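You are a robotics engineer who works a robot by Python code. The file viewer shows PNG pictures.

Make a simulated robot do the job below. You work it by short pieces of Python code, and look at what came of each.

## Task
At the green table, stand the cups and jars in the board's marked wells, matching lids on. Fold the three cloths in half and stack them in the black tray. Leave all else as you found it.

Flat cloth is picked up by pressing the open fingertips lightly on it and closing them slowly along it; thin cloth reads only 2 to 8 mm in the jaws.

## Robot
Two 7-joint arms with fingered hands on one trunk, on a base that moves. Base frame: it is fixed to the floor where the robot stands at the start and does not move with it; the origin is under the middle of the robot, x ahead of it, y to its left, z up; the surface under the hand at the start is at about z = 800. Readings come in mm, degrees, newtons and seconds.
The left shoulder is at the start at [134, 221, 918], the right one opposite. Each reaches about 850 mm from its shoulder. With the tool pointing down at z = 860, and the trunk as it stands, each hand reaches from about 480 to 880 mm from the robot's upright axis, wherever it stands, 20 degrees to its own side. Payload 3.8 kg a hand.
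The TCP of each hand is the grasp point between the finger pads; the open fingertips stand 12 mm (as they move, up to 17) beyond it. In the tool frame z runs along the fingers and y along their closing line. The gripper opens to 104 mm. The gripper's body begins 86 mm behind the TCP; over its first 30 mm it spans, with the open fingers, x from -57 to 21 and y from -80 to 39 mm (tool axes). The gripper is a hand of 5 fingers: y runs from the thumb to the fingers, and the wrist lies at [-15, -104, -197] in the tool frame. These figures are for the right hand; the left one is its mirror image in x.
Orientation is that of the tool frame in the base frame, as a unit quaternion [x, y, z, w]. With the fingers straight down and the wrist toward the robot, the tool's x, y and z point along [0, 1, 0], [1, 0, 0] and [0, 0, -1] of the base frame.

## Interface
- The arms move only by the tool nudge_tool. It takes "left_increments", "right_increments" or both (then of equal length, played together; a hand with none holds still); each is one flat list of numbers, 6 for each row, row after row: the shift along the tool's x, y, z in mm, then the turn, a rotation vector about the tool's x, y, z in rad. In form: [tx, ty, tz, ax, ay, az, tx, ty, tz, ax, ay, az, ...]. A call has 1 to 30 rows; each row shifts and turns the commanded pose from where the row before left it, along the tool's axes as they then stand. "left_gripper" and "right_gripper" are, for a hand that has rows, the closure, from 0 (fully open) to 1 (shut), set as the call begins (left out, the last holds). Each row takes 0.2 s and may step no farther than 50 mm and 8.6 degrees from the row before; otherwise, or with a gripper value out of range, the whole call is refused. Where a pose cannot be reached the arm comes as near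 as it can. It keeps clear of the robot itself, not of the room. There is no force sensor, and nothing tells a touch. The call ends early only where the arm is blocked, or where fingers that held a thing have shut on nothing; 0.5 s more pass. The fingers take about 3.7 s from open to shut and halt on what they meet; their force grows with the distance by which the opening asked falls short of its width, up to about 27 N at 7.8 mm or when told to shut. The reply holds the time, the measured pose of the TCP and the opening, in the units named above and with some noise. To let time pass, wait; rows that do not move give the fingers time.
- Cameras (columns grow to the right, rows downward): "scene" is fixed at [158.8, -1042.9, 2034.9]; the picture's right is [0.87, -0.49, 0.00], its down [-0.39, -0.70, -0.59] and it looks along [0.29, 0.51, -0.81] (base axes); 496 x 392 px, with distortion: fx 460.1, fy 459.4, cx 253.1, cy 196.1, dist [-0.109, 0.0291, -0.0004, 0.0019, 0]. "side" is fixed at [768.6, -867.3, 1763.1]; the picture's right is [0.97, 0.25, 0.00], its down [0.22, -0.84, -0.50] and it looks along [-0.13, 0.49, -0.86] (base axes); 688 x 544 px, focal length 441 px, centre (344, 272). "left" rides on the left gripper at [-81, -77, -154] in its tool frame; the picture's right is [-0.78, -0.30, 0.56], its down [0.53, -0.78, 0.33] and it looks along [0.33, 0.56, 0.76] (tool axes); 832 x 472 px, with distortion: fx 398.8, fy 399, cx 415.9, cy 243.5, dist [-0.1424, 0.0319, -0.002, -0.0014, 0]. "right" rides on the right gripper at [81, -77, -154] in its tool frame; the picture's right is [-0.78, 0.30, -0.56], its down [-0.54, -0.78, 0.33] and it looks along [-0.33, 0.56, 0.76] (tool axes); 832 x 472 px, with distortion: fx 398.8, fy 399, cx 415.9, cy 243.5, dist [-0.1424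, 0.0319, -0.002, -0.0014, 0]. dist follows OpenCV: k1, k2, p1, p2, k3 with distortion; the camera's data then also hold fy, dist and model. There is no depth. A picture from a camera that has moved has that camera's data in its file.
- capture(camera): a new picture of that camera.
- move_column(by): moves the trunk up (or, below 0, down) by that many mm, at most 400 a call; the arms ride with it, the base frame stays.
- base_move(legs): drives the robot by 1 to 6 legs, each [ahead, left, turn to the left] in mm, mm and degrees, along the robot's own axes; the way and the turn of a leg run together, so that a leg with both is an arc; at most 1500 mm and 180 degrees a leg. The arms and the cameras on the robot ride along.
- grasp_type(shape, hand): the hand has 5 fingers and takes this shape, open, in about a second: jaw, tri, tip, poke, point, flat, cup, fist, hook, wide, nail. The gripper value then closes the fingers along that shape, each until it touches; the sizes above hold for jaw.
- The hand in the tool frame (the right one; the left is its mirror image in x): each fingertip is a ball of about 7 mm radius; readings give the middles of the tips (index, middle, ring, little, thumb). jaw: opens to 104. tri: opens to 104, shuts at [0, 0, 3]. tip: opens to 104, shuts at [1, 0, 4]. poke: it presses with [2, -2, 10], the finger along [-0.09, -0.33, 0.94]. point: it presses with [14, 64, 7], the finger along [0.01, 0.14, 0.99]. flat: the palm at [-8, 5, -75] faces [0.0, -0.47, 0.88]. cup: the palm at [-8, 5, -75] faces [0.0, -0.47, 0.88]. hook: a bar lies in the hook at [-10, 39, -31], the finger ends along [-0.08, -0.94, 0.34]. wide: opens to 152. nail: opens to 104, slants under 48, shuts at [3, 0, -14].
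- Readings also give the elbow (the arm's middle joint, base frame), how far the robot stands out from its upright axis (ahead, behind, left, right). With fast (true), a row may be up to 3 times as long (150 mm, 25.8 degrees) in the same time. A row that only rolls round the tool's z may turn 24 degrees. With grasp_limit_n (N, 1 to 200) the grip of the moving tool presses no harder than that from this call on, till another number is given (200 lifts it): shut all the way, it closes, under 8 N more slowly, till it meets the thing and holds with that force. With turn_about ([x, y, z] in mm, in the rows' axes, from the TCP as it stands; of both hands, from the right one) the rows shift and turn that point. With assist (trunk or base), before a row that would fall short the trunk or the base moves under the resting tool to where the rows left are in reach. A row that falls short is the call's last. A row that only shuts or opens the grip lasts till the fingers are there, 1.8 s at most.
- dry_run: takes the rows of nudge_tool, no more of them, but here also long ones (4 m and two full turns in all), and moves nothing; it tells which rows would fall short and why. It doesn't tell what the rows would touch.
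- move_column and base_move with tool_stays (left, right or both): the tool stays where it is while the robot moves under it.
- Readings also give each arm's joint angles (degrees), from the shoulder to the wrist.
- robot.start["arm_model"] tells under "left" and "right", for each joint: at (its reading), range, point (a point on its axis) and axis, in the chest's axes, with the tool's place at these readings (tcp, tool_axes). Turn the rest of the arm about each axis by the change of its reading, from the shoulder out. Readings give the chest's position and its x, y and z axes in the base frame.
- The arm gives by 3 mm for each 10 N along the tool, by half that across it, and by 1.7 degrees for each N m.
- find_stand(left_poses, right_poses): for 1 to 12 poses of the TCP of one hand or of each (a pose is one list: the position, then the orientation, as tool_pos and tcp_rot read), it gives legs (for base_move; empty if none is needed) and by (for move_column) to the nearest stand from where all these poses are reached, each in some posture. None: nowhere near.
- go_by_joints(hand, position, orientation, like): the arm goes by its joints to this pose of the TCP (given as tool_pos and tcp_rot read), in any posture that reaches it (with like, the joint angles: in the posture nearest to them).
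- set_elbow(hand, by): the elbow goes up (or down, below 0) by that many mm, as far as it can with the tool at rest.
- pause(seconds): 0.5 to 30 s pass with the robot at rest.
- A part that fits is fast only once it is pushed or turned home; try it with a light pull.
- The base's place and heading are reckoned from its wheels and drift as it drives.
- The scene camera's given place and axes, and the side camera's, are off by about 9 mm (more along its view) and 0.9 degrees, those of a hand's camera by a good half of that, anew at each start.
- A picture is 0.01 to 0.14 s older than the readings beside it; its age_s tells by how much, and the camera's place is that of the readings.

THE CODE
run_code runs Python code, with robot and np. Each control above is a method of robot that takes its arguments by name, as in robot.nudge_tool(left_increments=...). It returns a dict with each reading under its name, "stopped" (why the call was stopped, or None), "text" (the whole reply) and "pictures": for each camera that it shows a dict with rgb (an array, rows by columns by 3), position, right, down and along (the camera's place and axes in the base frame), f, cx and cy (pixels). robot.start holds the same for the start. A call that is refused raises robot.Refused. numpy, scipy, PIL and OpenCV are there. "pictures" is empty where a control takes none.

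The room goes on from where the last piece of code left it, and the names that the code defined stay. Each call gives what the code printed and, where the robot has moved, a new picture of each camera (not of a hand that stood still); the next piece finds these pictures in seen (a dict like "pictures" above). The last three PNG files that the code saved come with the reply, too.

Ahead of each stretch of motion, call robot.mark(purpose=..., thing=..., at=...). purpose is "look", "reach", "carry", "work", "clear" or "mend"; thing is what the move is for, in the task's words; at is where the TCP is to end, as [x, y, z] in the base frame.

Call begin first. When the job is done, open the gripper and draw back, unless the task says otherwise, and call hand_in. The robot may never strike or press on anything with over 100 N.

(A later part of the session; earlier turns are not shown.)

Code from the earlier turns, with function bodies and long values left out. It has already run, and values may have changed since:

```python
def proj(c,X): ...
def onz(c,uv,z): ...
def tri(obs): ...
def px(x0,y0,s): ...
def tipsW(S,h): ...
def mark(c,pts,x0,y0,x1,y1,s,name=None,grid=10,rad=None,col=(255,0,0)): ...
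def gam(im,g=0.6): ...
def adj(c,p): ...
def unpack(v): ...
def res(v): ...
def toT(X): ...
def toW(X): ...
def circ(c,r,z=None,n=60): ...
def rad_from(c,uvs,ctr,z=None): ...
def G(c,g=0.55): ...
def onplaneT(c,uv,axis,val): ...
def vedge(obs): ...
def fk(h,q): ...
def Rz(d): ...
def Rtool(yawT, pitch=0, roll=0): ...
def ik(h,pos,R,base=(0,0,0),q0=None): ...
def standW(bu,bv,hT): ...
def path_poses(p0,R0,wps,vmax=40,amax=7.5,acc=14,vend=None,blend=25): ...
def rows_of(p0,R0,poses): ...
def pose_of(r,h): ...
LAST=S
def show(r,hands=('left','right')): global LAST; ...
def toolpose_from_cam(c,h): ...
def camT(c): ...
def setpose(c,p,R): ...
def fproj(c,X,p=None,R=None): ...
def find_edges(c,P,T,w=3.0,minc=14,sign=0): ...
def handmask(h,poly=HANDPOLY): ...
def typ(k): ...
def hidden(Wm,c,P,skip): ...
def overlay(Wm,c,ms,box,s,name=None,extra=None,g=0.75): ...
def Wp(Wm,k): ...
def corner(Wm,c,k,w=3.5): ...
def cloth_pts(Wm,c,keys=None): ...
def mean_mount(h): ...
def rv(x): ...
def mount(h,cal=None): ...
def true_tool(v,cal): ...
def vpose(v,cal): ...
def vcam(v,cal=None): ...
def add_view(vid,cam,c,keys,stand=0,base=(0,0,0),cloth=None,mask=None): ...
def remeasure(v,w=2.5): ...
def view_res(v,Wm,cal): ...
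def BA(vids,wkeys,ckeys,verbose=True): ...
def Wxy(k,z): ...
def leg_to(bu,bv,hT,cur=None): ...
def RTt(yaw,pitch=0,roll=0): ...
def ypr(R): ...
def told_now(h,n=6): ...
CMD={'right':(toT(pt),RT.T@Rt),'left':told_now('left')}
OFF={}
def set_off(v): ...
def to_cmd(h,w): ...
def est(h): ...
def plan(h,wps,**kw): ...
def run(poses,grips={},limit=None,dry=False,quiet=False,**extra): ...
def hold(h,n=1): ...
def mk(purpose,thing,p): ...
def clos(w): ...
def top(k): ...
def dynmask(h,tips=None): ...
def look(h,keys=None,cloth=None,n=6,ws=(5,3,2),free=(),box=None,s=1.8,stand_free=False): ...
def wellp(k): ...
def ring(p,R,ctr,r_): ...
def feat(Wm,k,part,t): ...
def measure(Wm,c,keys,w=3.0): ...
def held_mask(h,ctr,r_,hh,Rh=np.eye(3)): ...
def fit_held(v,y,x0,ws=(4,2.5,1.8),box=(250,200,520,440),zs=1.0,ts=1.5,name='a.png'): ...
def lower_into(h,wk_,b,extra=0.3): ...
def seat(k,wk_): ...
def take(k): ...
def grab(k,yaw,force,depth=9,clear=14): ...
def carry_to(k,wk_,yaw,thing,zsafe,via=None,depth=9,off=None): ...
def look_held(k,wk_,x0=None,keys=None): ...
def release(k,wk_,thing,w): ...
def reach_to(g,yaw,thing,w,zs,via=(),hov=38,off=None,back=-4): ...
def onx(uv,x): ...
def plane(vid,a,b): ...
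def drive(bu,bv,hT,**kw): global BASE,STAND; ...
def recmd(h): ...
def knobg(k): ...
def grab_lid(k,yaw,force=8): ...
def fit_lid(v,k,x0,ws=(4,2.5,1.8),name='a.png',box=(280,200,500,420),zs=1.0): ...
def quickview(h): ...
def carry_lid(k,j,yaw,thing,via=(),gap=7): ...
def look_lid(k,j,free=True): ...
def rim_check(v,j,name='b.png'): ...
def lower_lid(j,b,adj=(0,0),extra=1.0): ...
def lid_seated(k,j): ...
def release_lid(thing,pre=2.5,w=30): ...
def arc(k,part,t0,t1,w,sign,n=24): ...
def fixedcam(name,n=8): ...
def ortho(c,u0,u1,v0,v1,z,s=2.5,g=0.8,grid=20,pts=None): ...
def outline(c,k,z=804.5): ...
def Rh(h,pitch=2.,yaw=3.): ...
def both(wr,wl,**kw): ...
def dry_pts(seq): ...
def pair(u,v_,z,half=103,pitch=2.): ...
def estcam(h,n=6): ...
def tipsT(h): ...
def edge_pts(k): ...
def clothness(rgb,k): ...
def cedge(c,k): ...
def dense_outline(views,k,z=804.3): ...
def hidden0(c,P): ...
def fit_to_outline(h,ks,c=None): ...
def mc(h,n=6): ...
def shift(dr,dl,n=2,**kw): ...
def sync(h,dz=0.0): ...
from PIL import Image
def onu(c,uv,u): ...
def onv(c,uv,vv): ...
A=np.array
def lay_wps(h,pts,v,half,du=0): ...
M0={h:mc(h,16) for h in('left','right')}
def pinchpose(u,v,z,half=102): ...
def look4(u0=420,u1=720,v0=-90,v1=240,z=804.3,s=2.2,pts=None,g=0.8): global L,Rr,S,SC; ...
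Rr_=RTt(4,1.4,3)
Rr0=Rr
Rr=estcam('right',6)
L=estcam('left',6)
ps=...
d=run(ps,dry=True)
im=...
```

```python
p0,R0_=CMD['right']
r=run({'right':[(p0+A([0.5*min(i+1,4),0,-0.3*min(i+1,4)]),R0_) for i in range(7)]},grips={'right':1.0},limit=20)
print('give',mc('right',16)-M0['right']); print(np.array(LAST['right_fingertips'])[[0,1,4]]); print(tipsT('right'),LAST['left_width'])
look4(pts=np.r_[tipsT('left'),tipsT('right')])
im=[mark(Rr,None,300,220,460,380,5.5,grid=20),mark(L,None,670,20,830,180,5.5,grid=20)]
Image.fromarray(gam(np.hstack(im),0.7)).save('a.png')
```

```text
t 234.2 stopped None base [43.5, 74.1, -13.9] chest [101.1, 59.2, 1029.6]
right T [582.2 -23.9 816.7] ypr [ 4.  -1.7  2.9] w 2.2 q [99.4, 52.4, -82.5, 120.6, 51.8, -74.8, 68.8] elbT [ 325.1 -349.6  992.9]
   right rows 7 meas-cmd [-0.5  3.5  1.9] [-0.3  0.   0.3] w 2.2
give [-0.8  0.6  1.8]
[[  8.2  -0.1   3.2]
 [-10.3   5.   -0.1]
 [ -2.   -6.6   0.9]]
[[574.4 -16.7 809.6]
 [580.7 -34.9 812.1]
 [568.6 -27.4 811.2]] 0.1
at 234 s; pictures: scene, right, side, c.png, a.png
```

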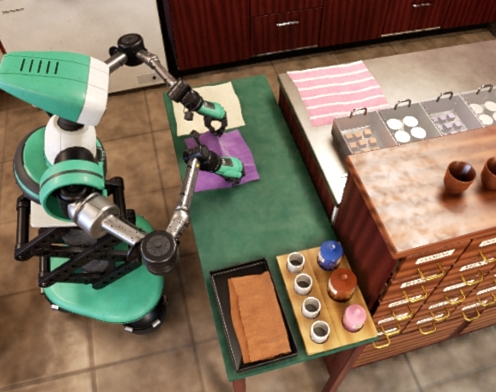

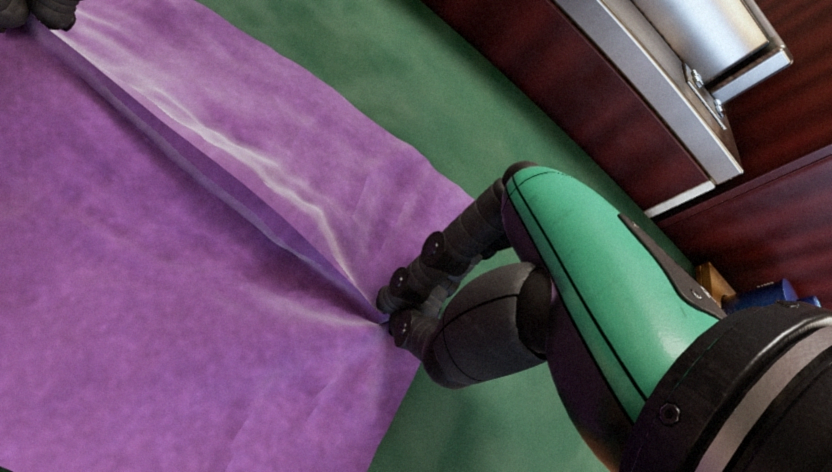

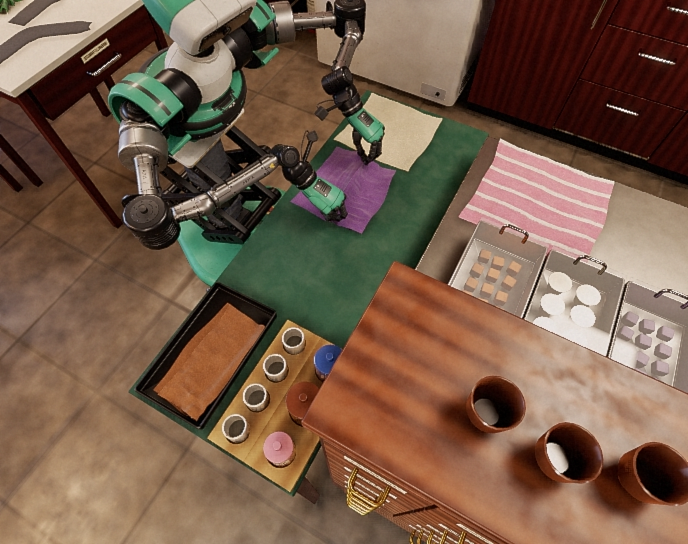

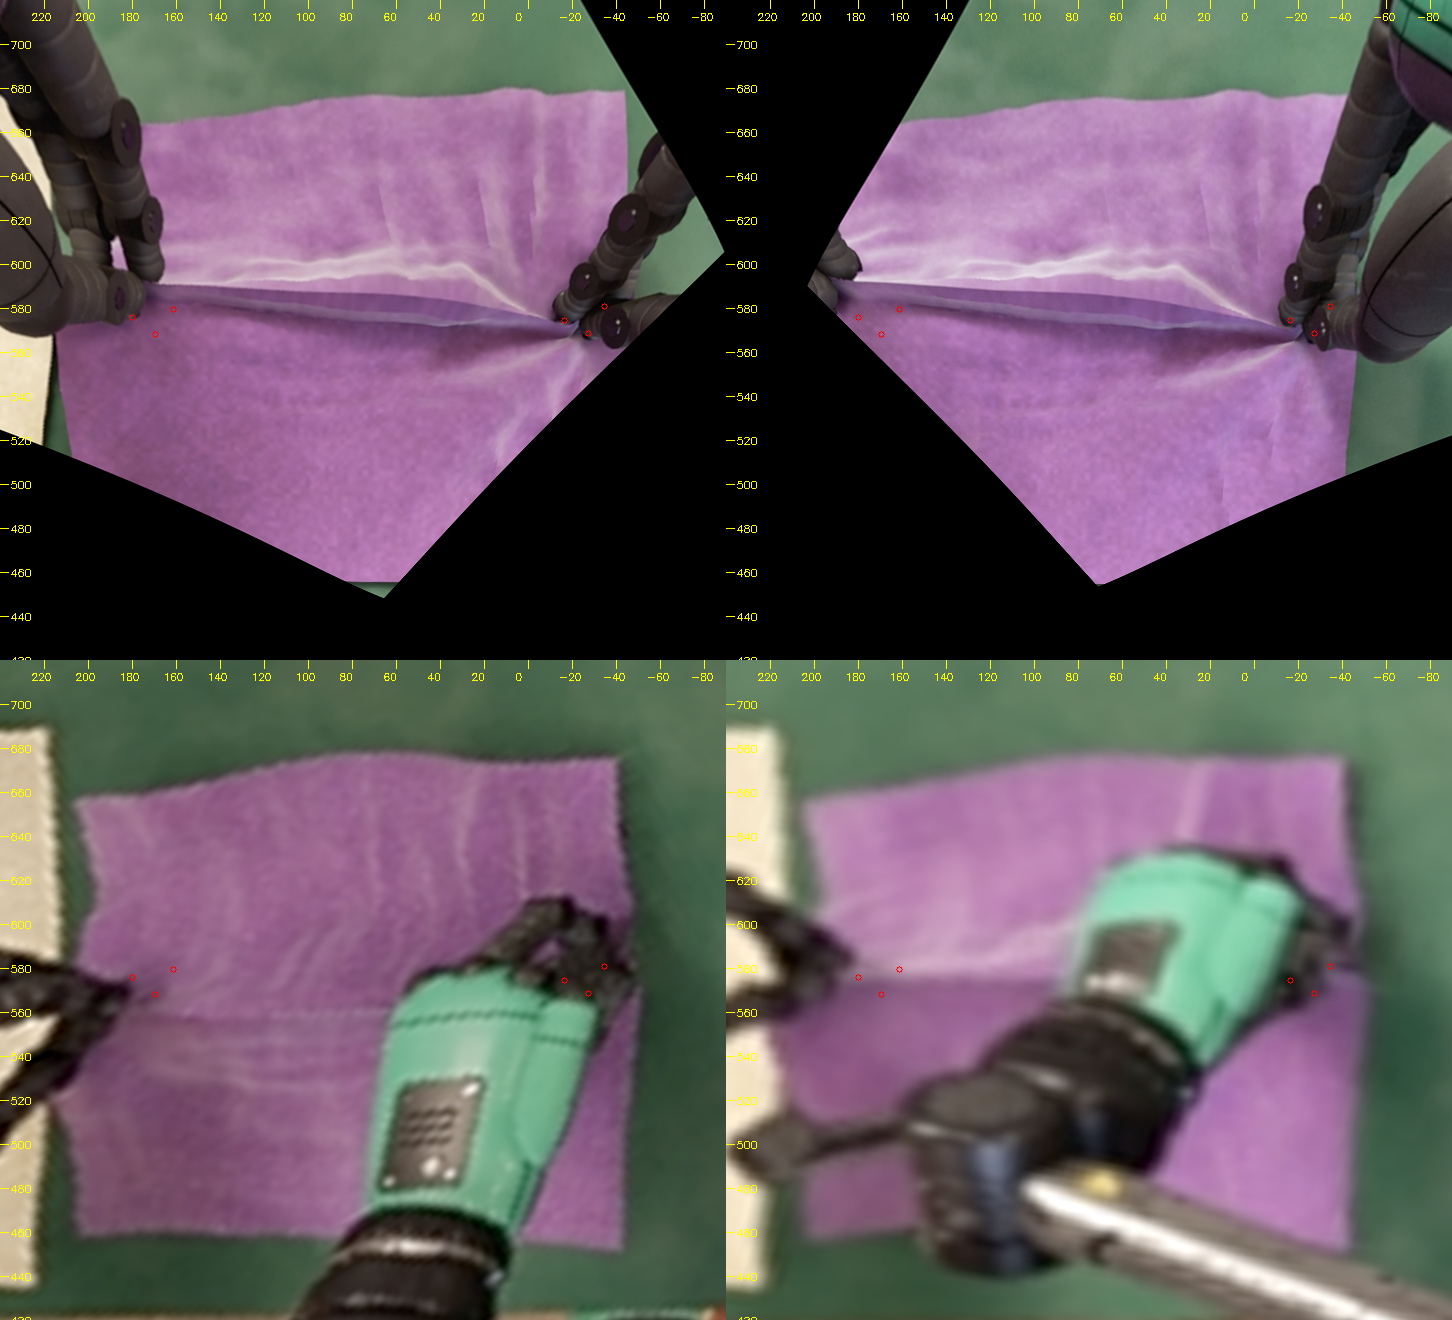

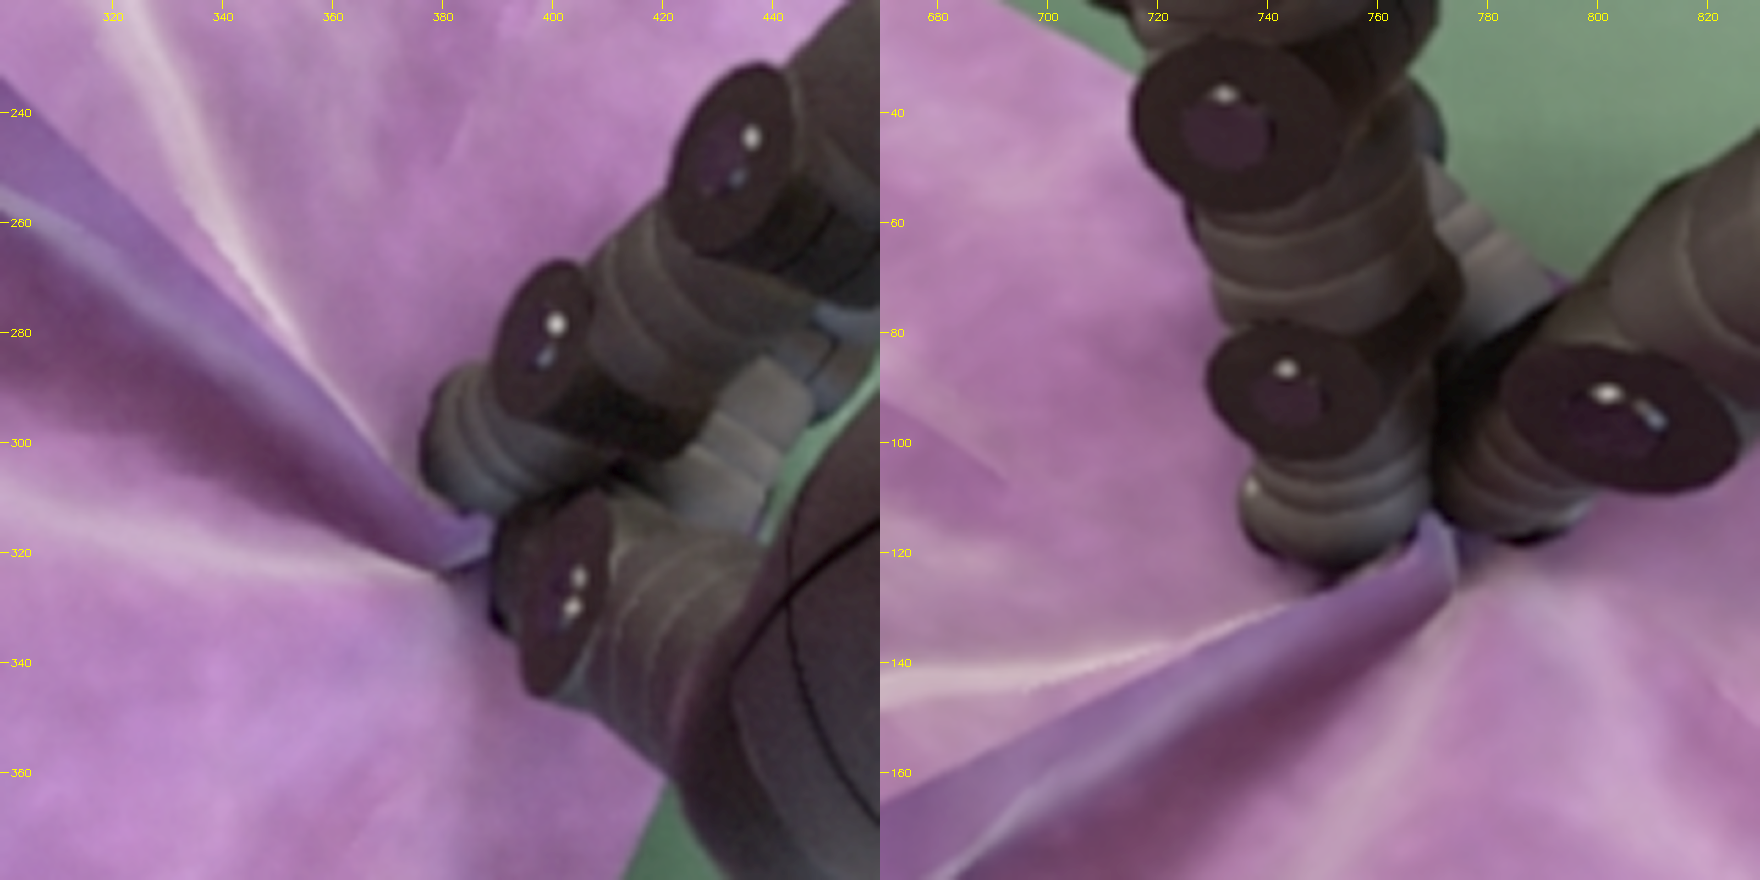

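```python
mk('work','purple cloth: lift by its middle line so it folds in half',pair(520,72,965,half=99)['right'][0])
p0,R0_=CMD['right']
r=run({'right':[(p0+A([0,0,z]),R0_) for z in(3,8,14,21,27,30)]})
print(np.array(LAST['right_fingertips'])[[0,1,4]]); print(tipsT('right'),LAST['left_width'])
L=estcam('left',6); Rr=estcam('right',6)
im=[mark(Rr,None,300,220,460,380,5.5,grid=20),mark(L,None,670,0,830,160,5.5,grid=20)]
Image.fromarray(gam(np.hstack(im),0.7)).save('a.png'); Image.fromarray(L['rgb']).save('l.png')
```

```text
t 235.7 stopped None base [43.5, 74.1, -13.9] chest [101.5, 59.1, 1029.6]
right T [582.9 -24.  844.7] ypr [ 4.  -1.6  2.8] w 1.0 q [101.6, 52.1, -79.9, 120.3, 55.5, -77.5, 67.2] elbT [ 327.9 -349.2 1002. ]
   right rows 6 meas-cmd [ 0.1  3.3 -0.1] [-0.3  0.1  0.3] w 1.0
[[ 7.9 -0.8  3. ]
 [-8.6  5.   1.4]
 [-1.6 -6.7  0.8]]
[[573.7 -17.  839.8]
 [580.6 -33.1 840.7]
 [568.4 -27.  841.4]] 0.1
at 236 s; pictures: scene, right, side, a.png, l.png
```

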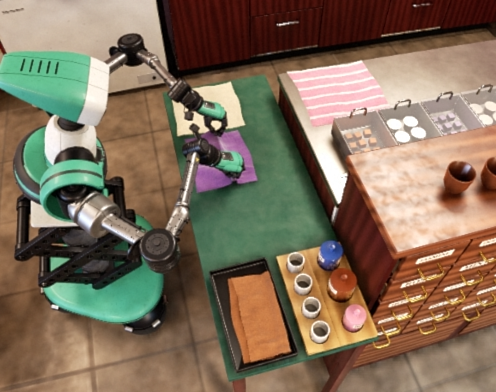

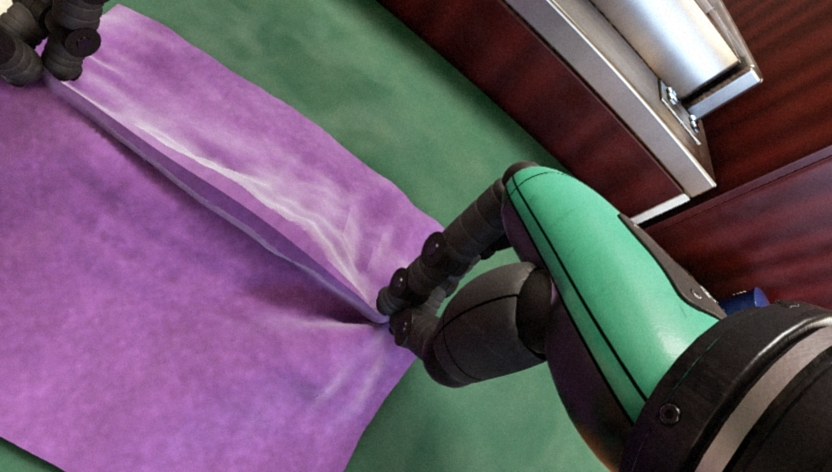

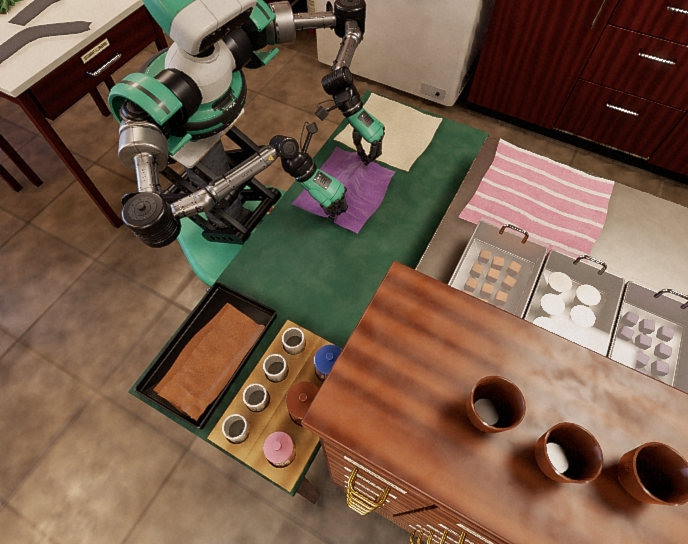

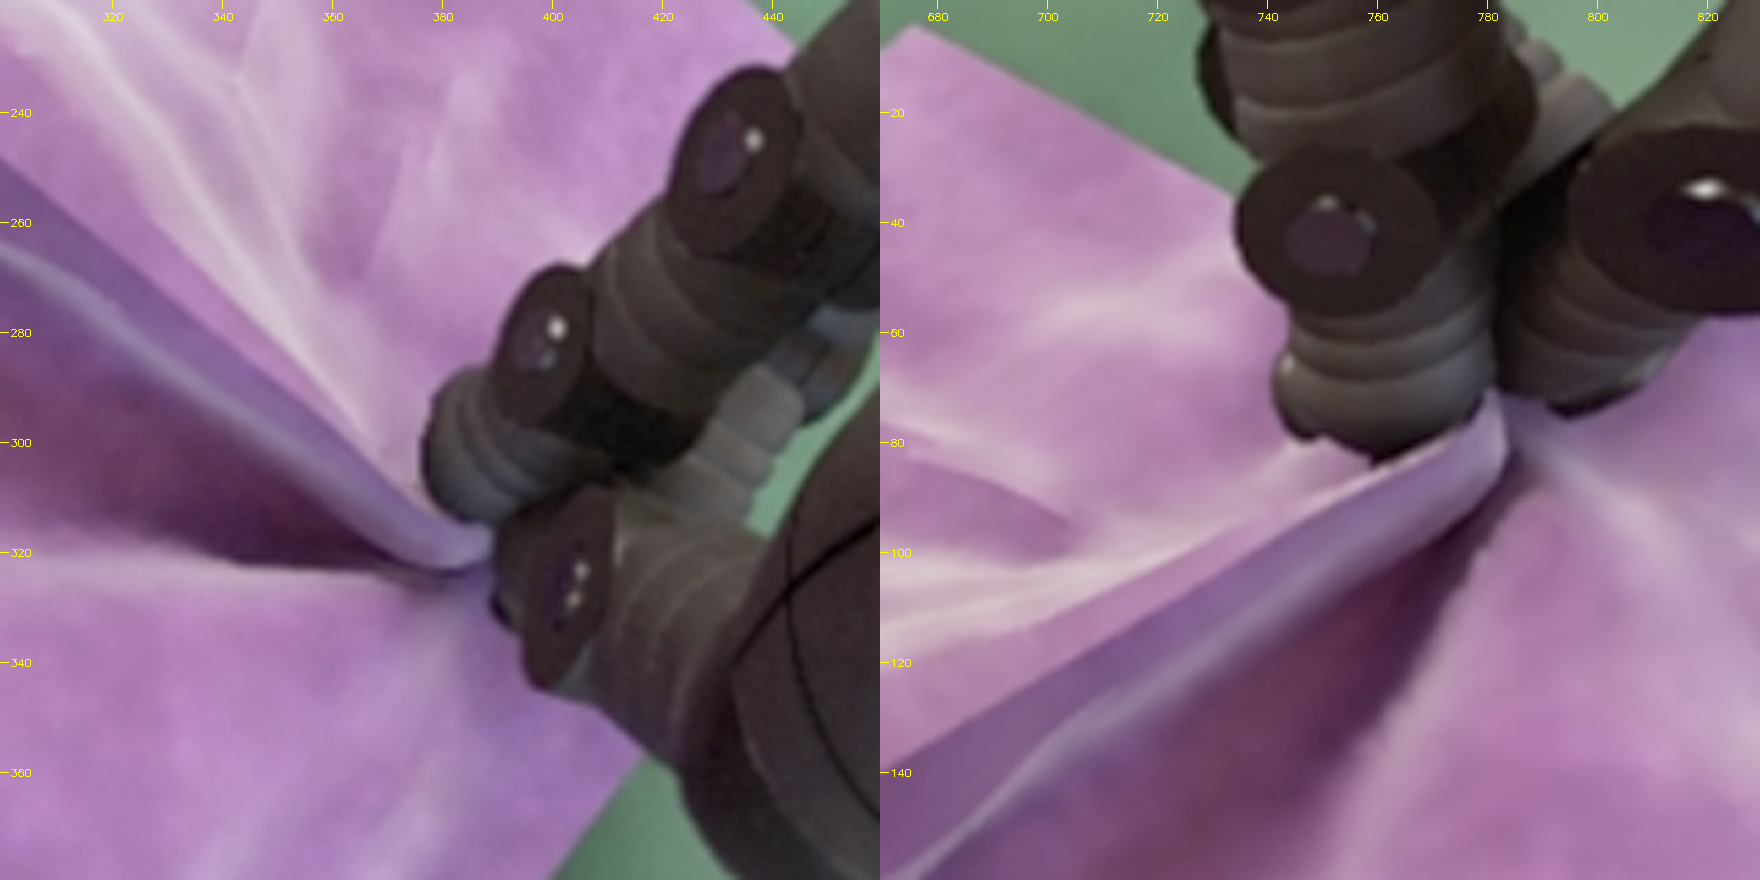

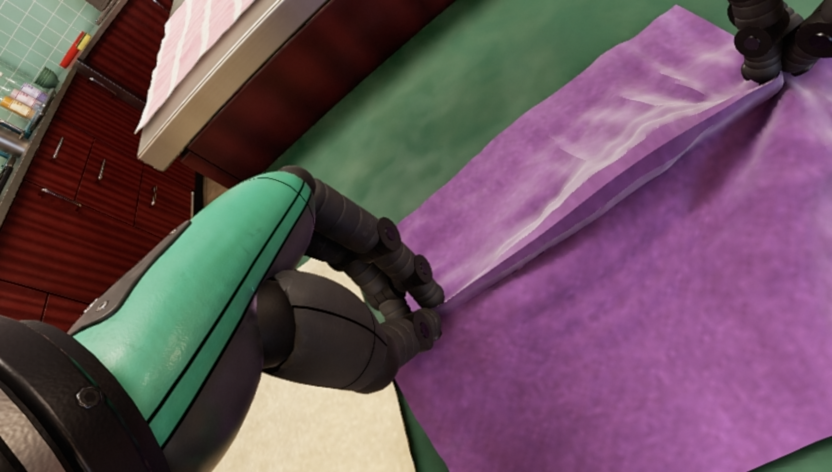

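```python
def pair2(u,v,z,half=96.5,pitch=1.4,yaw=4,roll=3):
    return {'right':(A([u,v-half,z+1.0],float),RTt(yaw,pitch,roll)),'left':(A([u,v+half,z-1.0],float),RTt(-yaw,pitch,-roll))}
Pa=pair2(573,73,900); Pb=pair2(555,73,965); Pc=pair2(470,73,980)
dry_pts({h:[p[h] for p in(Pa,Pb,Pc,pair2(450,73,975),pair2(450,73,945),pair2(500,73,920,pitch=-3),pair2(570,73,845,pitch=-15))] for h in('left','right')})
ps=both([(*Pa['right'],30),(*Pb['right'],40),Pc['right']],[(*Pa['left'],30),(*Pb['left'],40),Pc['left']],vmax=20,acc=6,vend=4)
r=run(ps)
S=fixedcam('side'); SC=fixedcam('scene'); L=estcam('left'); Rr=estcam('right')
T=np.r_[tipsT('left'),tipsT('right')]
def crops(T,name='z.png'):
    ims=[]
    for c,s in((S,6),(SC,7)):
        uv=proj(c,np.r_[T,T-[0,0,150]]); x0,y0=np.maximum((uv.min(0)-22).astype(int),0); x1,y1=np.minimum((uv.max(0)+22).astype(int),c['rgb'].shape[1::-1])
        ims.append(mark(c,T,x0,y0,x1,y1,s))
    H=max(i.shape[0] for i in ims)
    Image.fromarray(gam(np.hstack([np.pad(i,((0,H-i.shape[0]),(0,0),(0,0))) for i in ims]),0.8)).save(name)
crops(T)
```

```text
{'every row is in reach': ''}
t 238.9 stopped None base [43.5, 74.1, -13.9] chest [101.4, 59.1, 1029.9]
right T [478.3 -23.5 983.6] ypr [ 4.  -1.4  3. ] w 1.3 q [116.1, 54.4, -65.5, 132.5, 78.5, -96.6, 72.5] elbT [ 313.5 -358.  1058.9]
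left T [467.7 169.9 974.4] ypr [-3.3 -1.2 -2.8] w 0.1 q [117.9, 49.8, -68.7, 133.1, 77.7, -96.9, 77.5] elbT [ 321.1  511.7 1066. ]
   right rows 14 meas-cmd [0.6 2.4 0.2] [-0.2  0.3  0.3] w 1.3
   left rows 14 meas-cmd [-0.3  1.8 -0.9] [0.4 0.1 0.4] w 0.1
at 240 s; pictures: scene, right, left, side, z.png
```

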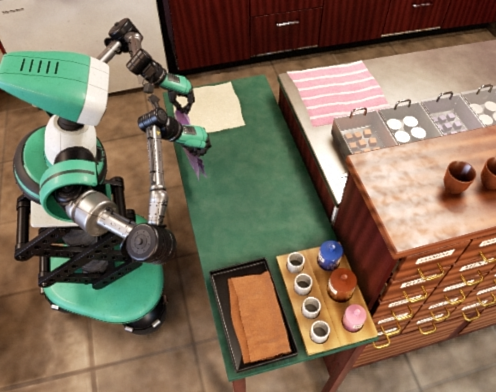

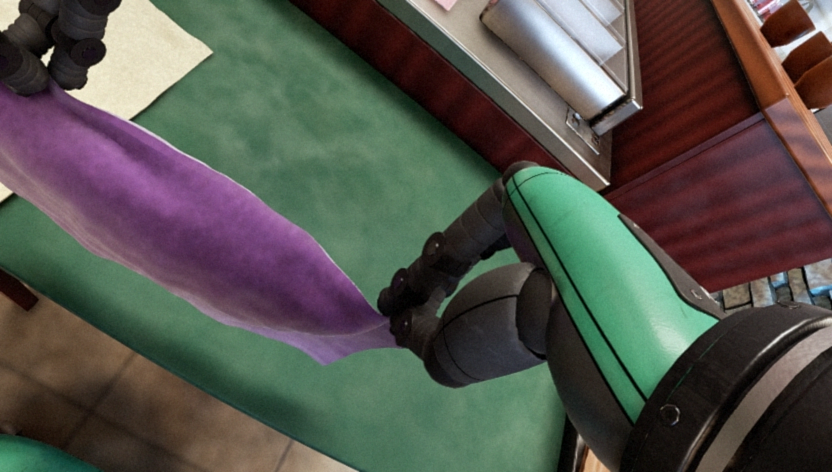

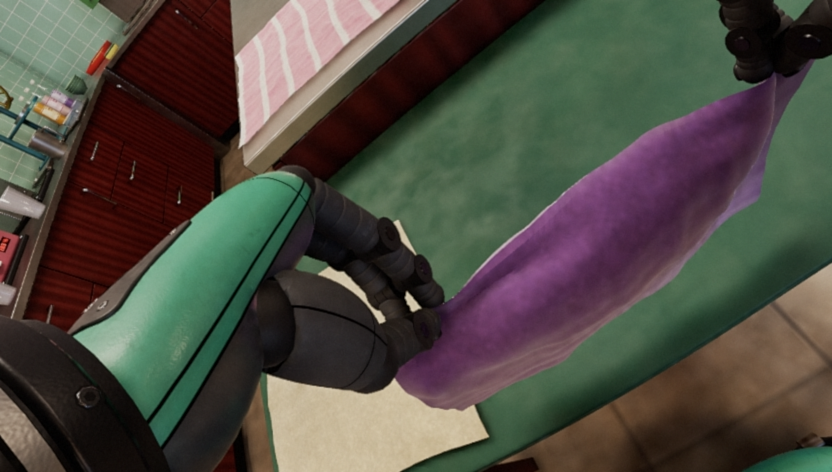

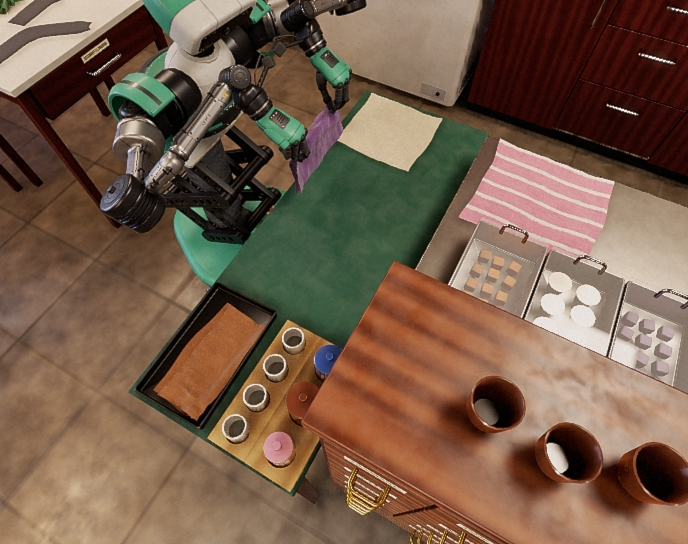

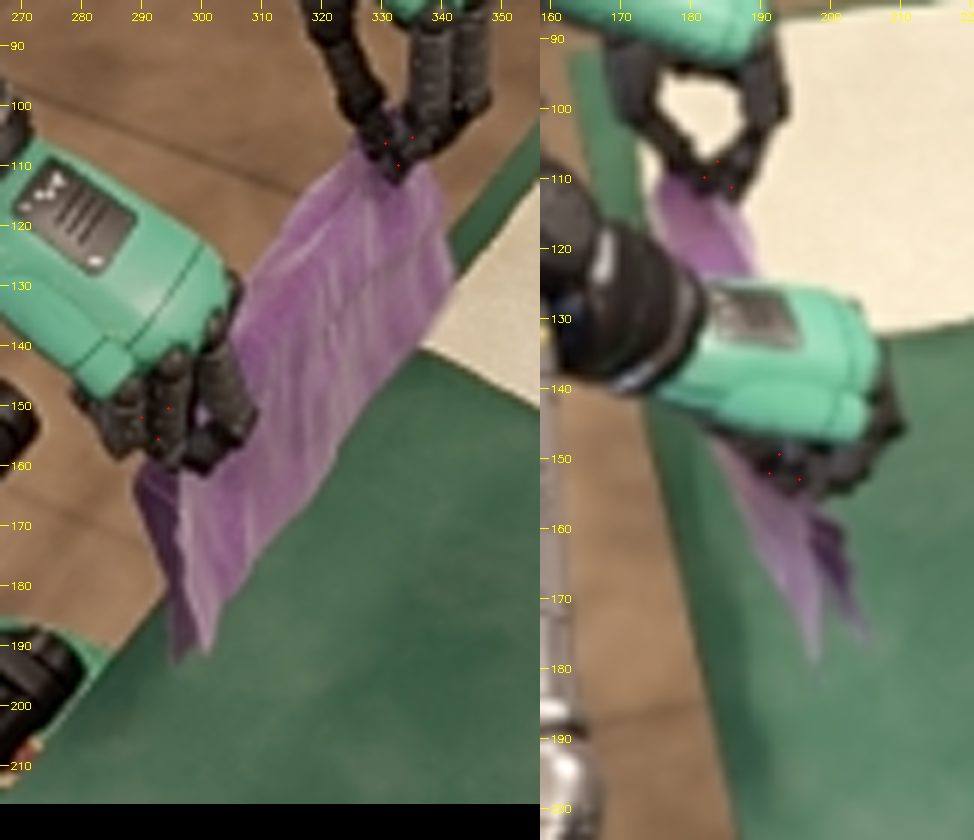

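```python
print('near R',tri([(S,A([295.7,193.3])),(SC,A([197.8,181.5]))]),tri([(S,A([295.7,193.3])),(SC,A([197.8,181.5])),(Rr,A([326,364.5])),(L,A([758,200.]))]))
print('far R',tri([(S,A([301,192.])),(SC,A([205.5,177.5]))]))
for z in(840,850,860,870): print(z,'farL',onz(S,A([342,129.]),z),'nearL',onz(L,A([464,409.]),z))
print(T)
S0,SC0=S,SC; e0={h:est(h) for h in('left','right')}
Image.fromarray(ortho(SC,400,700,-680,-320,810,s=2.2,g=0.7)).save('a.png')
Image.fromarray(ortho(S,400,700,-680,-320,810,s=2.2,g=0.7)).save('b.png')
```

```text
near R (array([469.6, -32.9, 839.7]), [array([ 0.1, -0.4]), array([0.1, 0.3])]) (array([469.2, -35.2, 841.8]), [array([-0.6, -0.4]), array([0.1, 0.5]), array([-0.7, -2.7]), array([-0.1, -0.4])])
far R (array([495. , -42.8, 867.6]), [array([-0. ,  0.2]), array([-0. , -0.1])])
840 farL [[457.5 240.9 840. ]] nearL [[455.8 221.5 840. ]]
850 farL [[463.  231.3 850. ]] nearL [[453.3 217.5 850. ]]
860 farL [[468.5 221.7 860. ]] nearL [[450.9 213.4 860. ]]
870 farL [[473.9 212.  870. ]] nearL [[448.5 209.4 870. ]]
[[476.1 159.5 975.6]
 [472.6 178.1 976. ]
 [465.1 167.7 977.3]
 [469.6 -15.  978.7]
 [475.6 -31.6 979.3]
 [463.4 -25.5 980. ]]
at 240 s; pictures: a.png, b.png
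```

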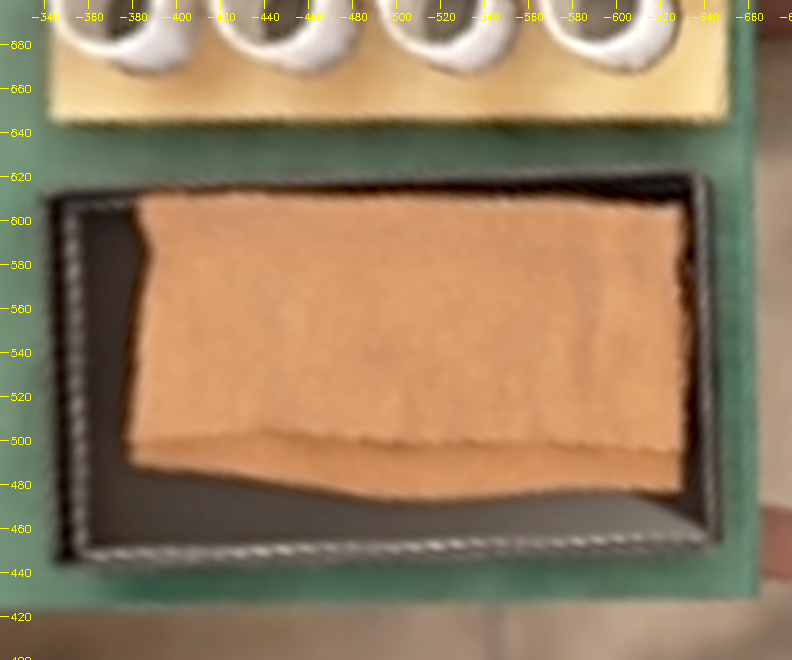

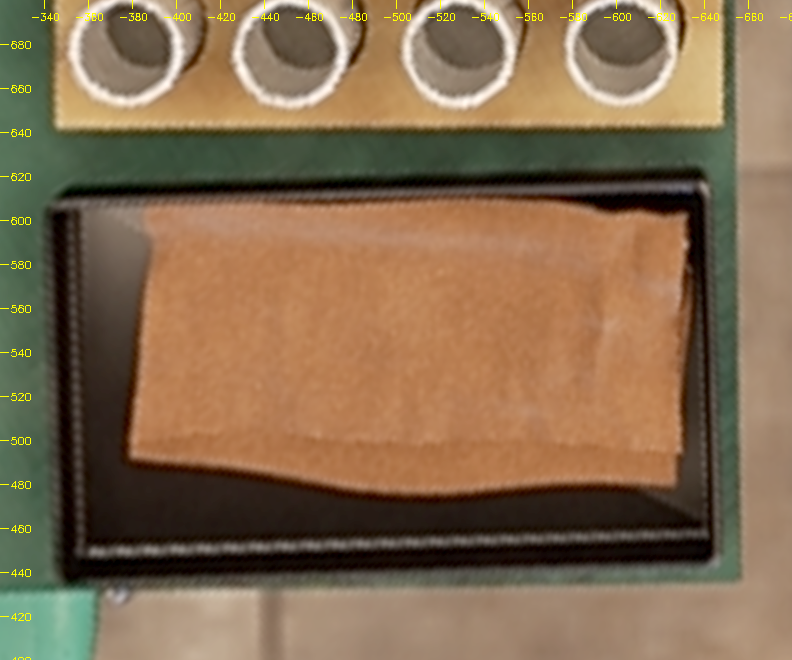

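```python
mk('carry','purple cloth onto the orange one in the black tray',A([583,-605,848]))
MC={h:mc(h,12) for h in('left','right')}
r=drive(20,-499,0)
for h in('left','right'):
    p,R=told_now(h,12); CMD[h]=(p-MC[h],CMD[h][1]); print(h,est(h)[0],LAST[h+'_width'])
S=fixedcam('side'); SC=fixedcam('scene'); L=estcam('left'); Rr=estcam('right')
T=np.r_[tipsT('left'),tipsT('right')]; crops(T)
Image.fromarray(np.hstack([ortho(c,400,760,-680,-320,824,s=2.2,g=0.6) for c in (L,Rr)])).save('b.png')
```

```text
t 244.0 stopped None base [-104.9, -478.5, -14.2] chest [-47.9, -493.9, 1029.7]
left T [ 461.7 -404.   974.5] ypr [-3.5 -1.1 -2.8] w 0.1 q [117.9, 49.8, -68.7, 133.1, 77.7, -96.9, 77.5] elbT [ 316.6  -61.8 1066. ]
right T [ 471.8 -596.9  983.4] ypr [ 3.8 -1.3  3.1] w 1.3 q [116.1, 54.3, -65.5, 132.5, 78.5, -96.6, 72.5] elbT [ 305.9 -931.1 1059. ]
right meas-cmd [-0.1  3.5 -0. ] [-0.1  0.4  0.4]
left meas-cmd [-1.4  2.4 -0.8] [0.5 0.2 0.4]
base T [  18.2 -489.5    0. ] 0.3000000000000025
left [ 464.3 -404.   978.9] 0.1
right [ 463.  -596.4  980.9] 1.3
at 245 s; pictures: scene, right, left, side, z.png, b.png
```

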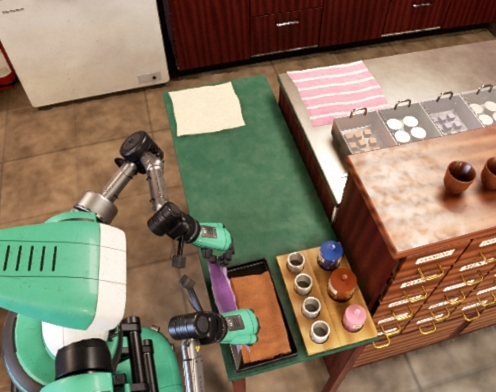

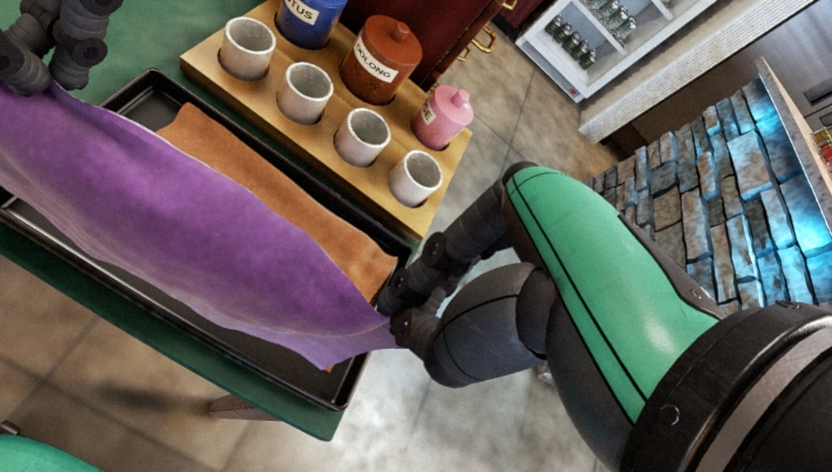

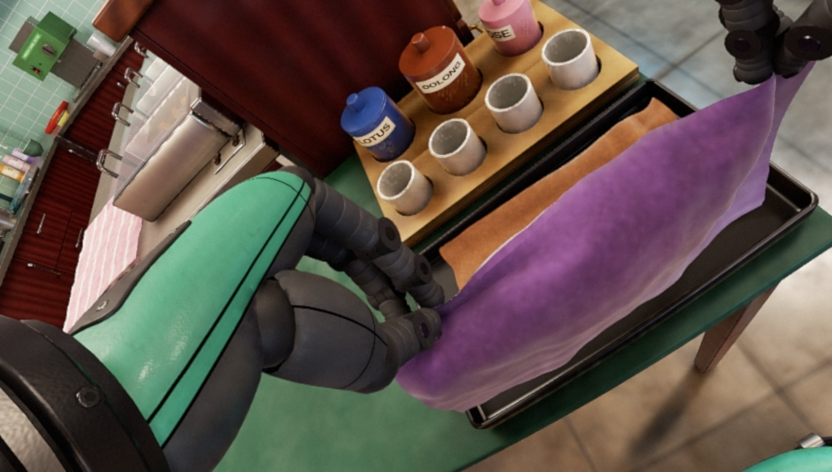

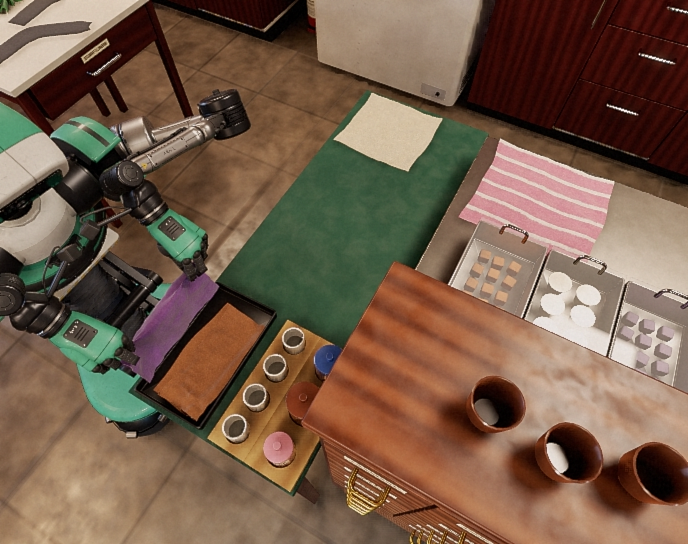

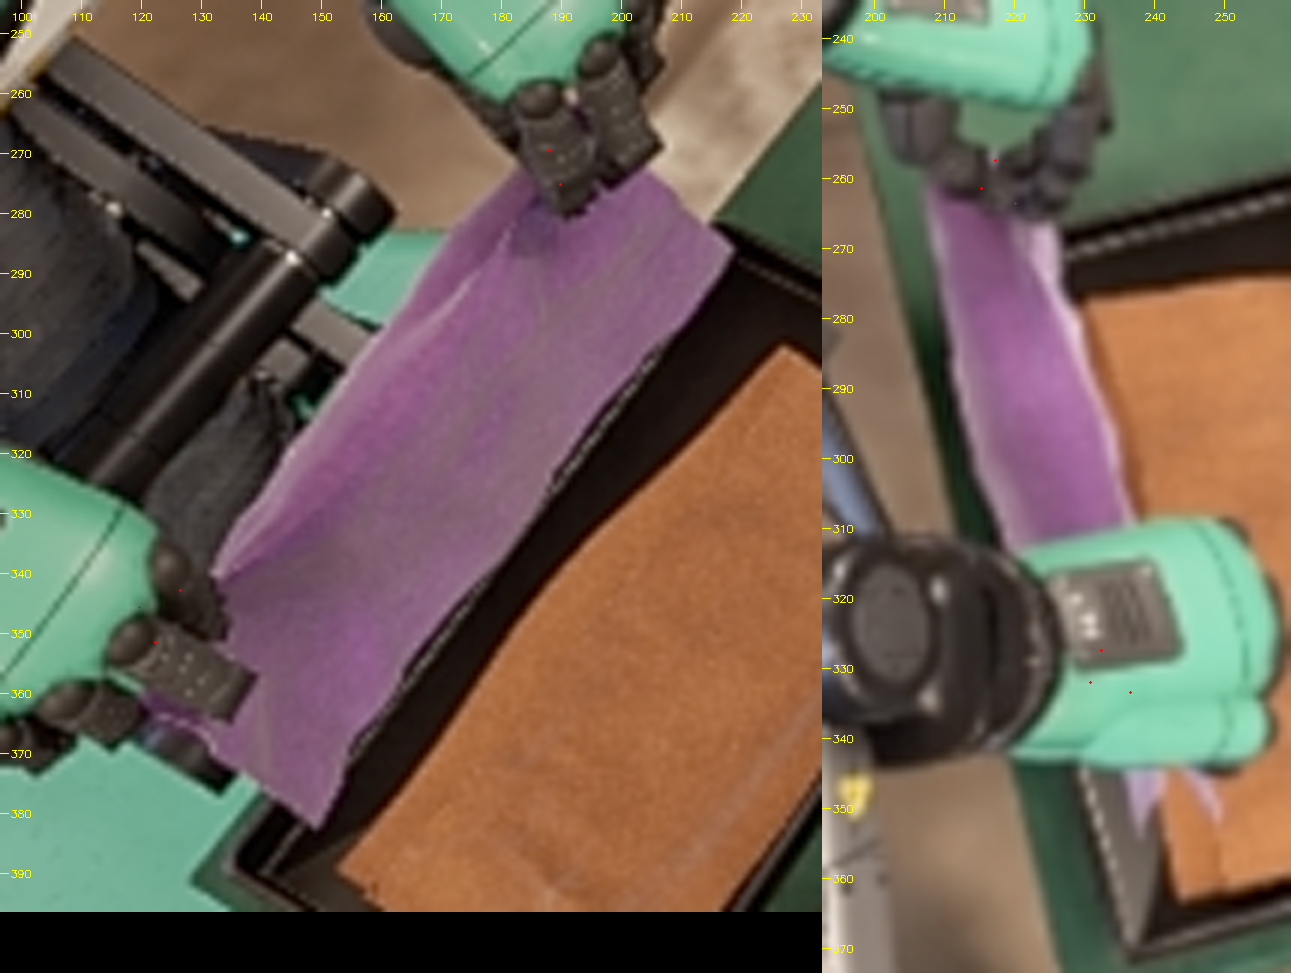

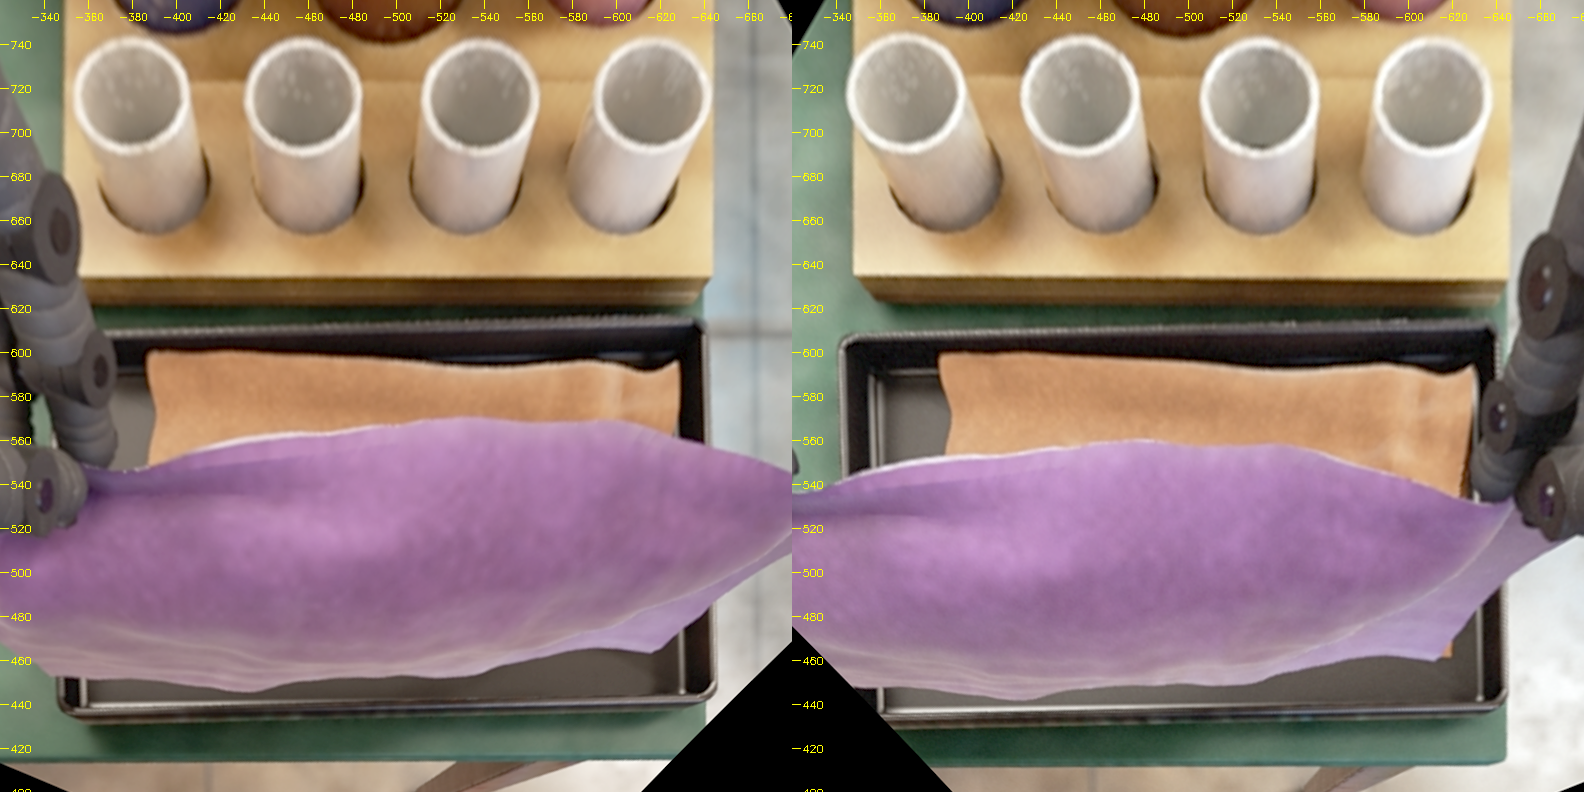

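```python
for h in('left','right'): OFF[h]=(OFF[h][0]+A([7,-1,-1]),OFF[h][1])
L=estcam('left'); Rr=estcam('right')
dl=est('left')[0]-e0['left'][0]
S0s=setpose(dict(S0),S0['position']+dl,S0['R'])
print('farL',tri([(S0s,A([342.,129.])),(S,A([218.8,286]))]))
print('farR',tri([(S,A([149.3,382.5])),(SC,A([249.3,352.]))]))
print('nearR',tri([(SC,A([238.3,354.])),(Rr,A([323.,370.])),(L,A([762.,205.]))]))
print(tipsT('left'),tipsT('right'))
Image.fromarray(np.hstack([ortho(c,400,760,-680,-320,824,s=1.6,g=0.6) for c in (L,Rr,S)])).save('b.png')
```

```text
farL (array([ 484.5, -375.7,  881.8]), [array([0.5, 0.5]), array([-0.7, -0.5])])
farR (array([ 494.2, -621.4,  869.4]), [array([-0.1,  0.3]), array([-0.1, -0.2])])
nearR (array([ 466. , -610.9,  836. ]), [array([-0.7,  0.5]), array([ 0.5, -2.8]), array([0.1, 0. ])])
[[ 477.4 -415.   974.5]
 [ 473.9 -396.4  974.9]
 [ 466.4 -406.8  976.2]] [[ 469.6 -588.9  977.6]
 [ 475.6 -605.6  978.1]
 [ 463.4 -599.4  978.8]]
at 245 s; pictures: b.png
```

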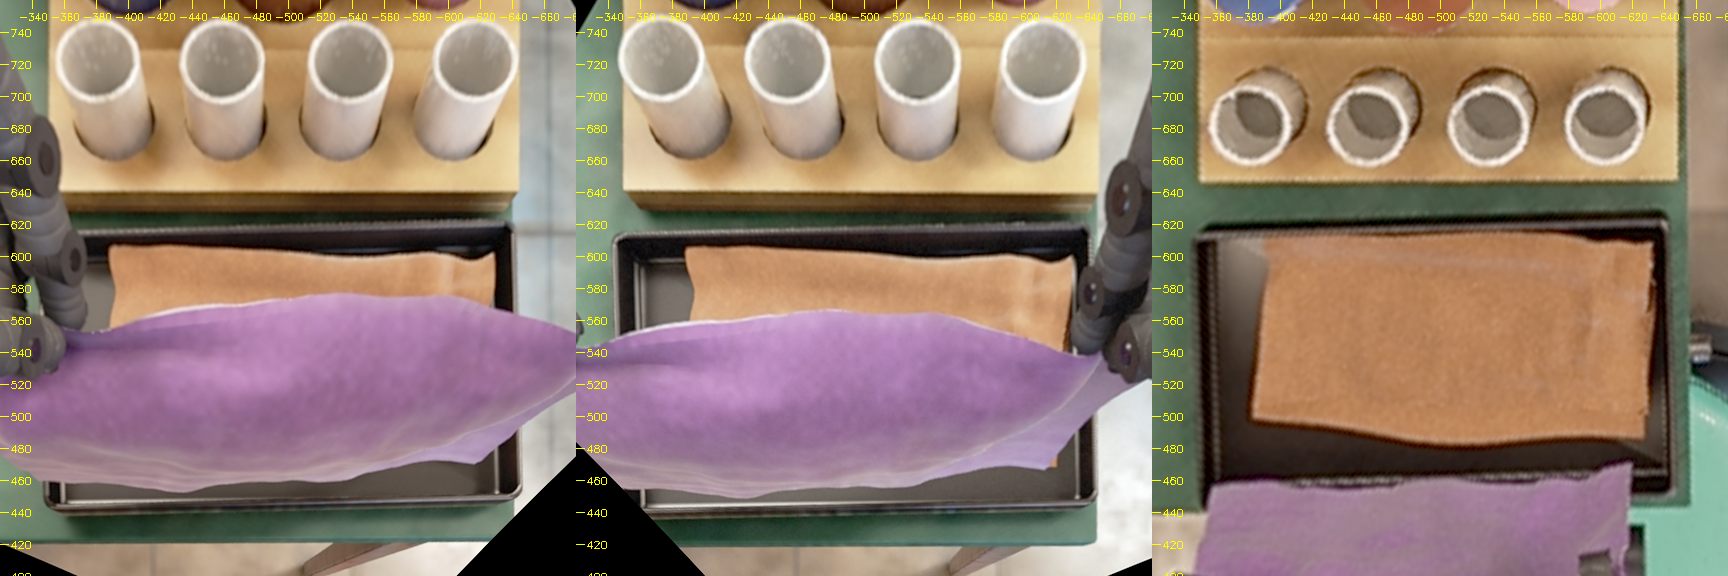

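```python
def layw(h,pts,v,half=96.5,dz=0,du=0):
    out=[]
    for i,(u,z,p) in enumerate(pts):
        q=pair2(u,v,z,half=half,pitch=p)[h]; k=i/(len(pts)-1)
        out.append((q[0]+[du*k,0,dz*(1-k**3)],q[1],10))
    return out
pts=[(450,971,1.4),(450,953,1),(465,940,-1),(481,924,-4),(517,906,-7),(555,879,-10),(582,848,-12)]
ps=both(layw('right',pts,-507),layw('left',pts,-507,dz=-5,du=-5),vmax=13,acc=5,vend=4)
d=run(ps,dry=True)
if 'every row' in d['text']:
    r=run(ps); look4(400,700,-680,-320,814,g=0.7)
```

```text
18 rows; [('every row is in reach', '')]
t 249.1 stopped None base [-104.9, -478.5, -14.1] chest [-47.7, -493.5, 1029.6]
right T [ 582.8 -601.4  851.6] ypr [ 4.2 11.7  3. ] w 0.4 q [102.4, 46.1, -76.2, 107.3, 69.8, -84.5, 57.3] elbT [ 341.  -899.2 1005.1]
left T [ 567.5 -407.7  843.4] ypr [-3.4 12.  -3. ] w 0.1 q [104.4, 41.8, -79.9, 108.6, 69.3, -84.4, 63.6] elbT [ 349.6  -93.3 1010.1]
   right rows 18 meas-cmd [-0.   3.4 -0.8] [-0.1 -0.   0.5] w 0.4
   left rows 18 meas-cmd [-0.5  3.2 -0.9] [ 0.3 -0.1  0.3] w 0.1
at 249 s; pictures: scene, right, left, side, c.png
```

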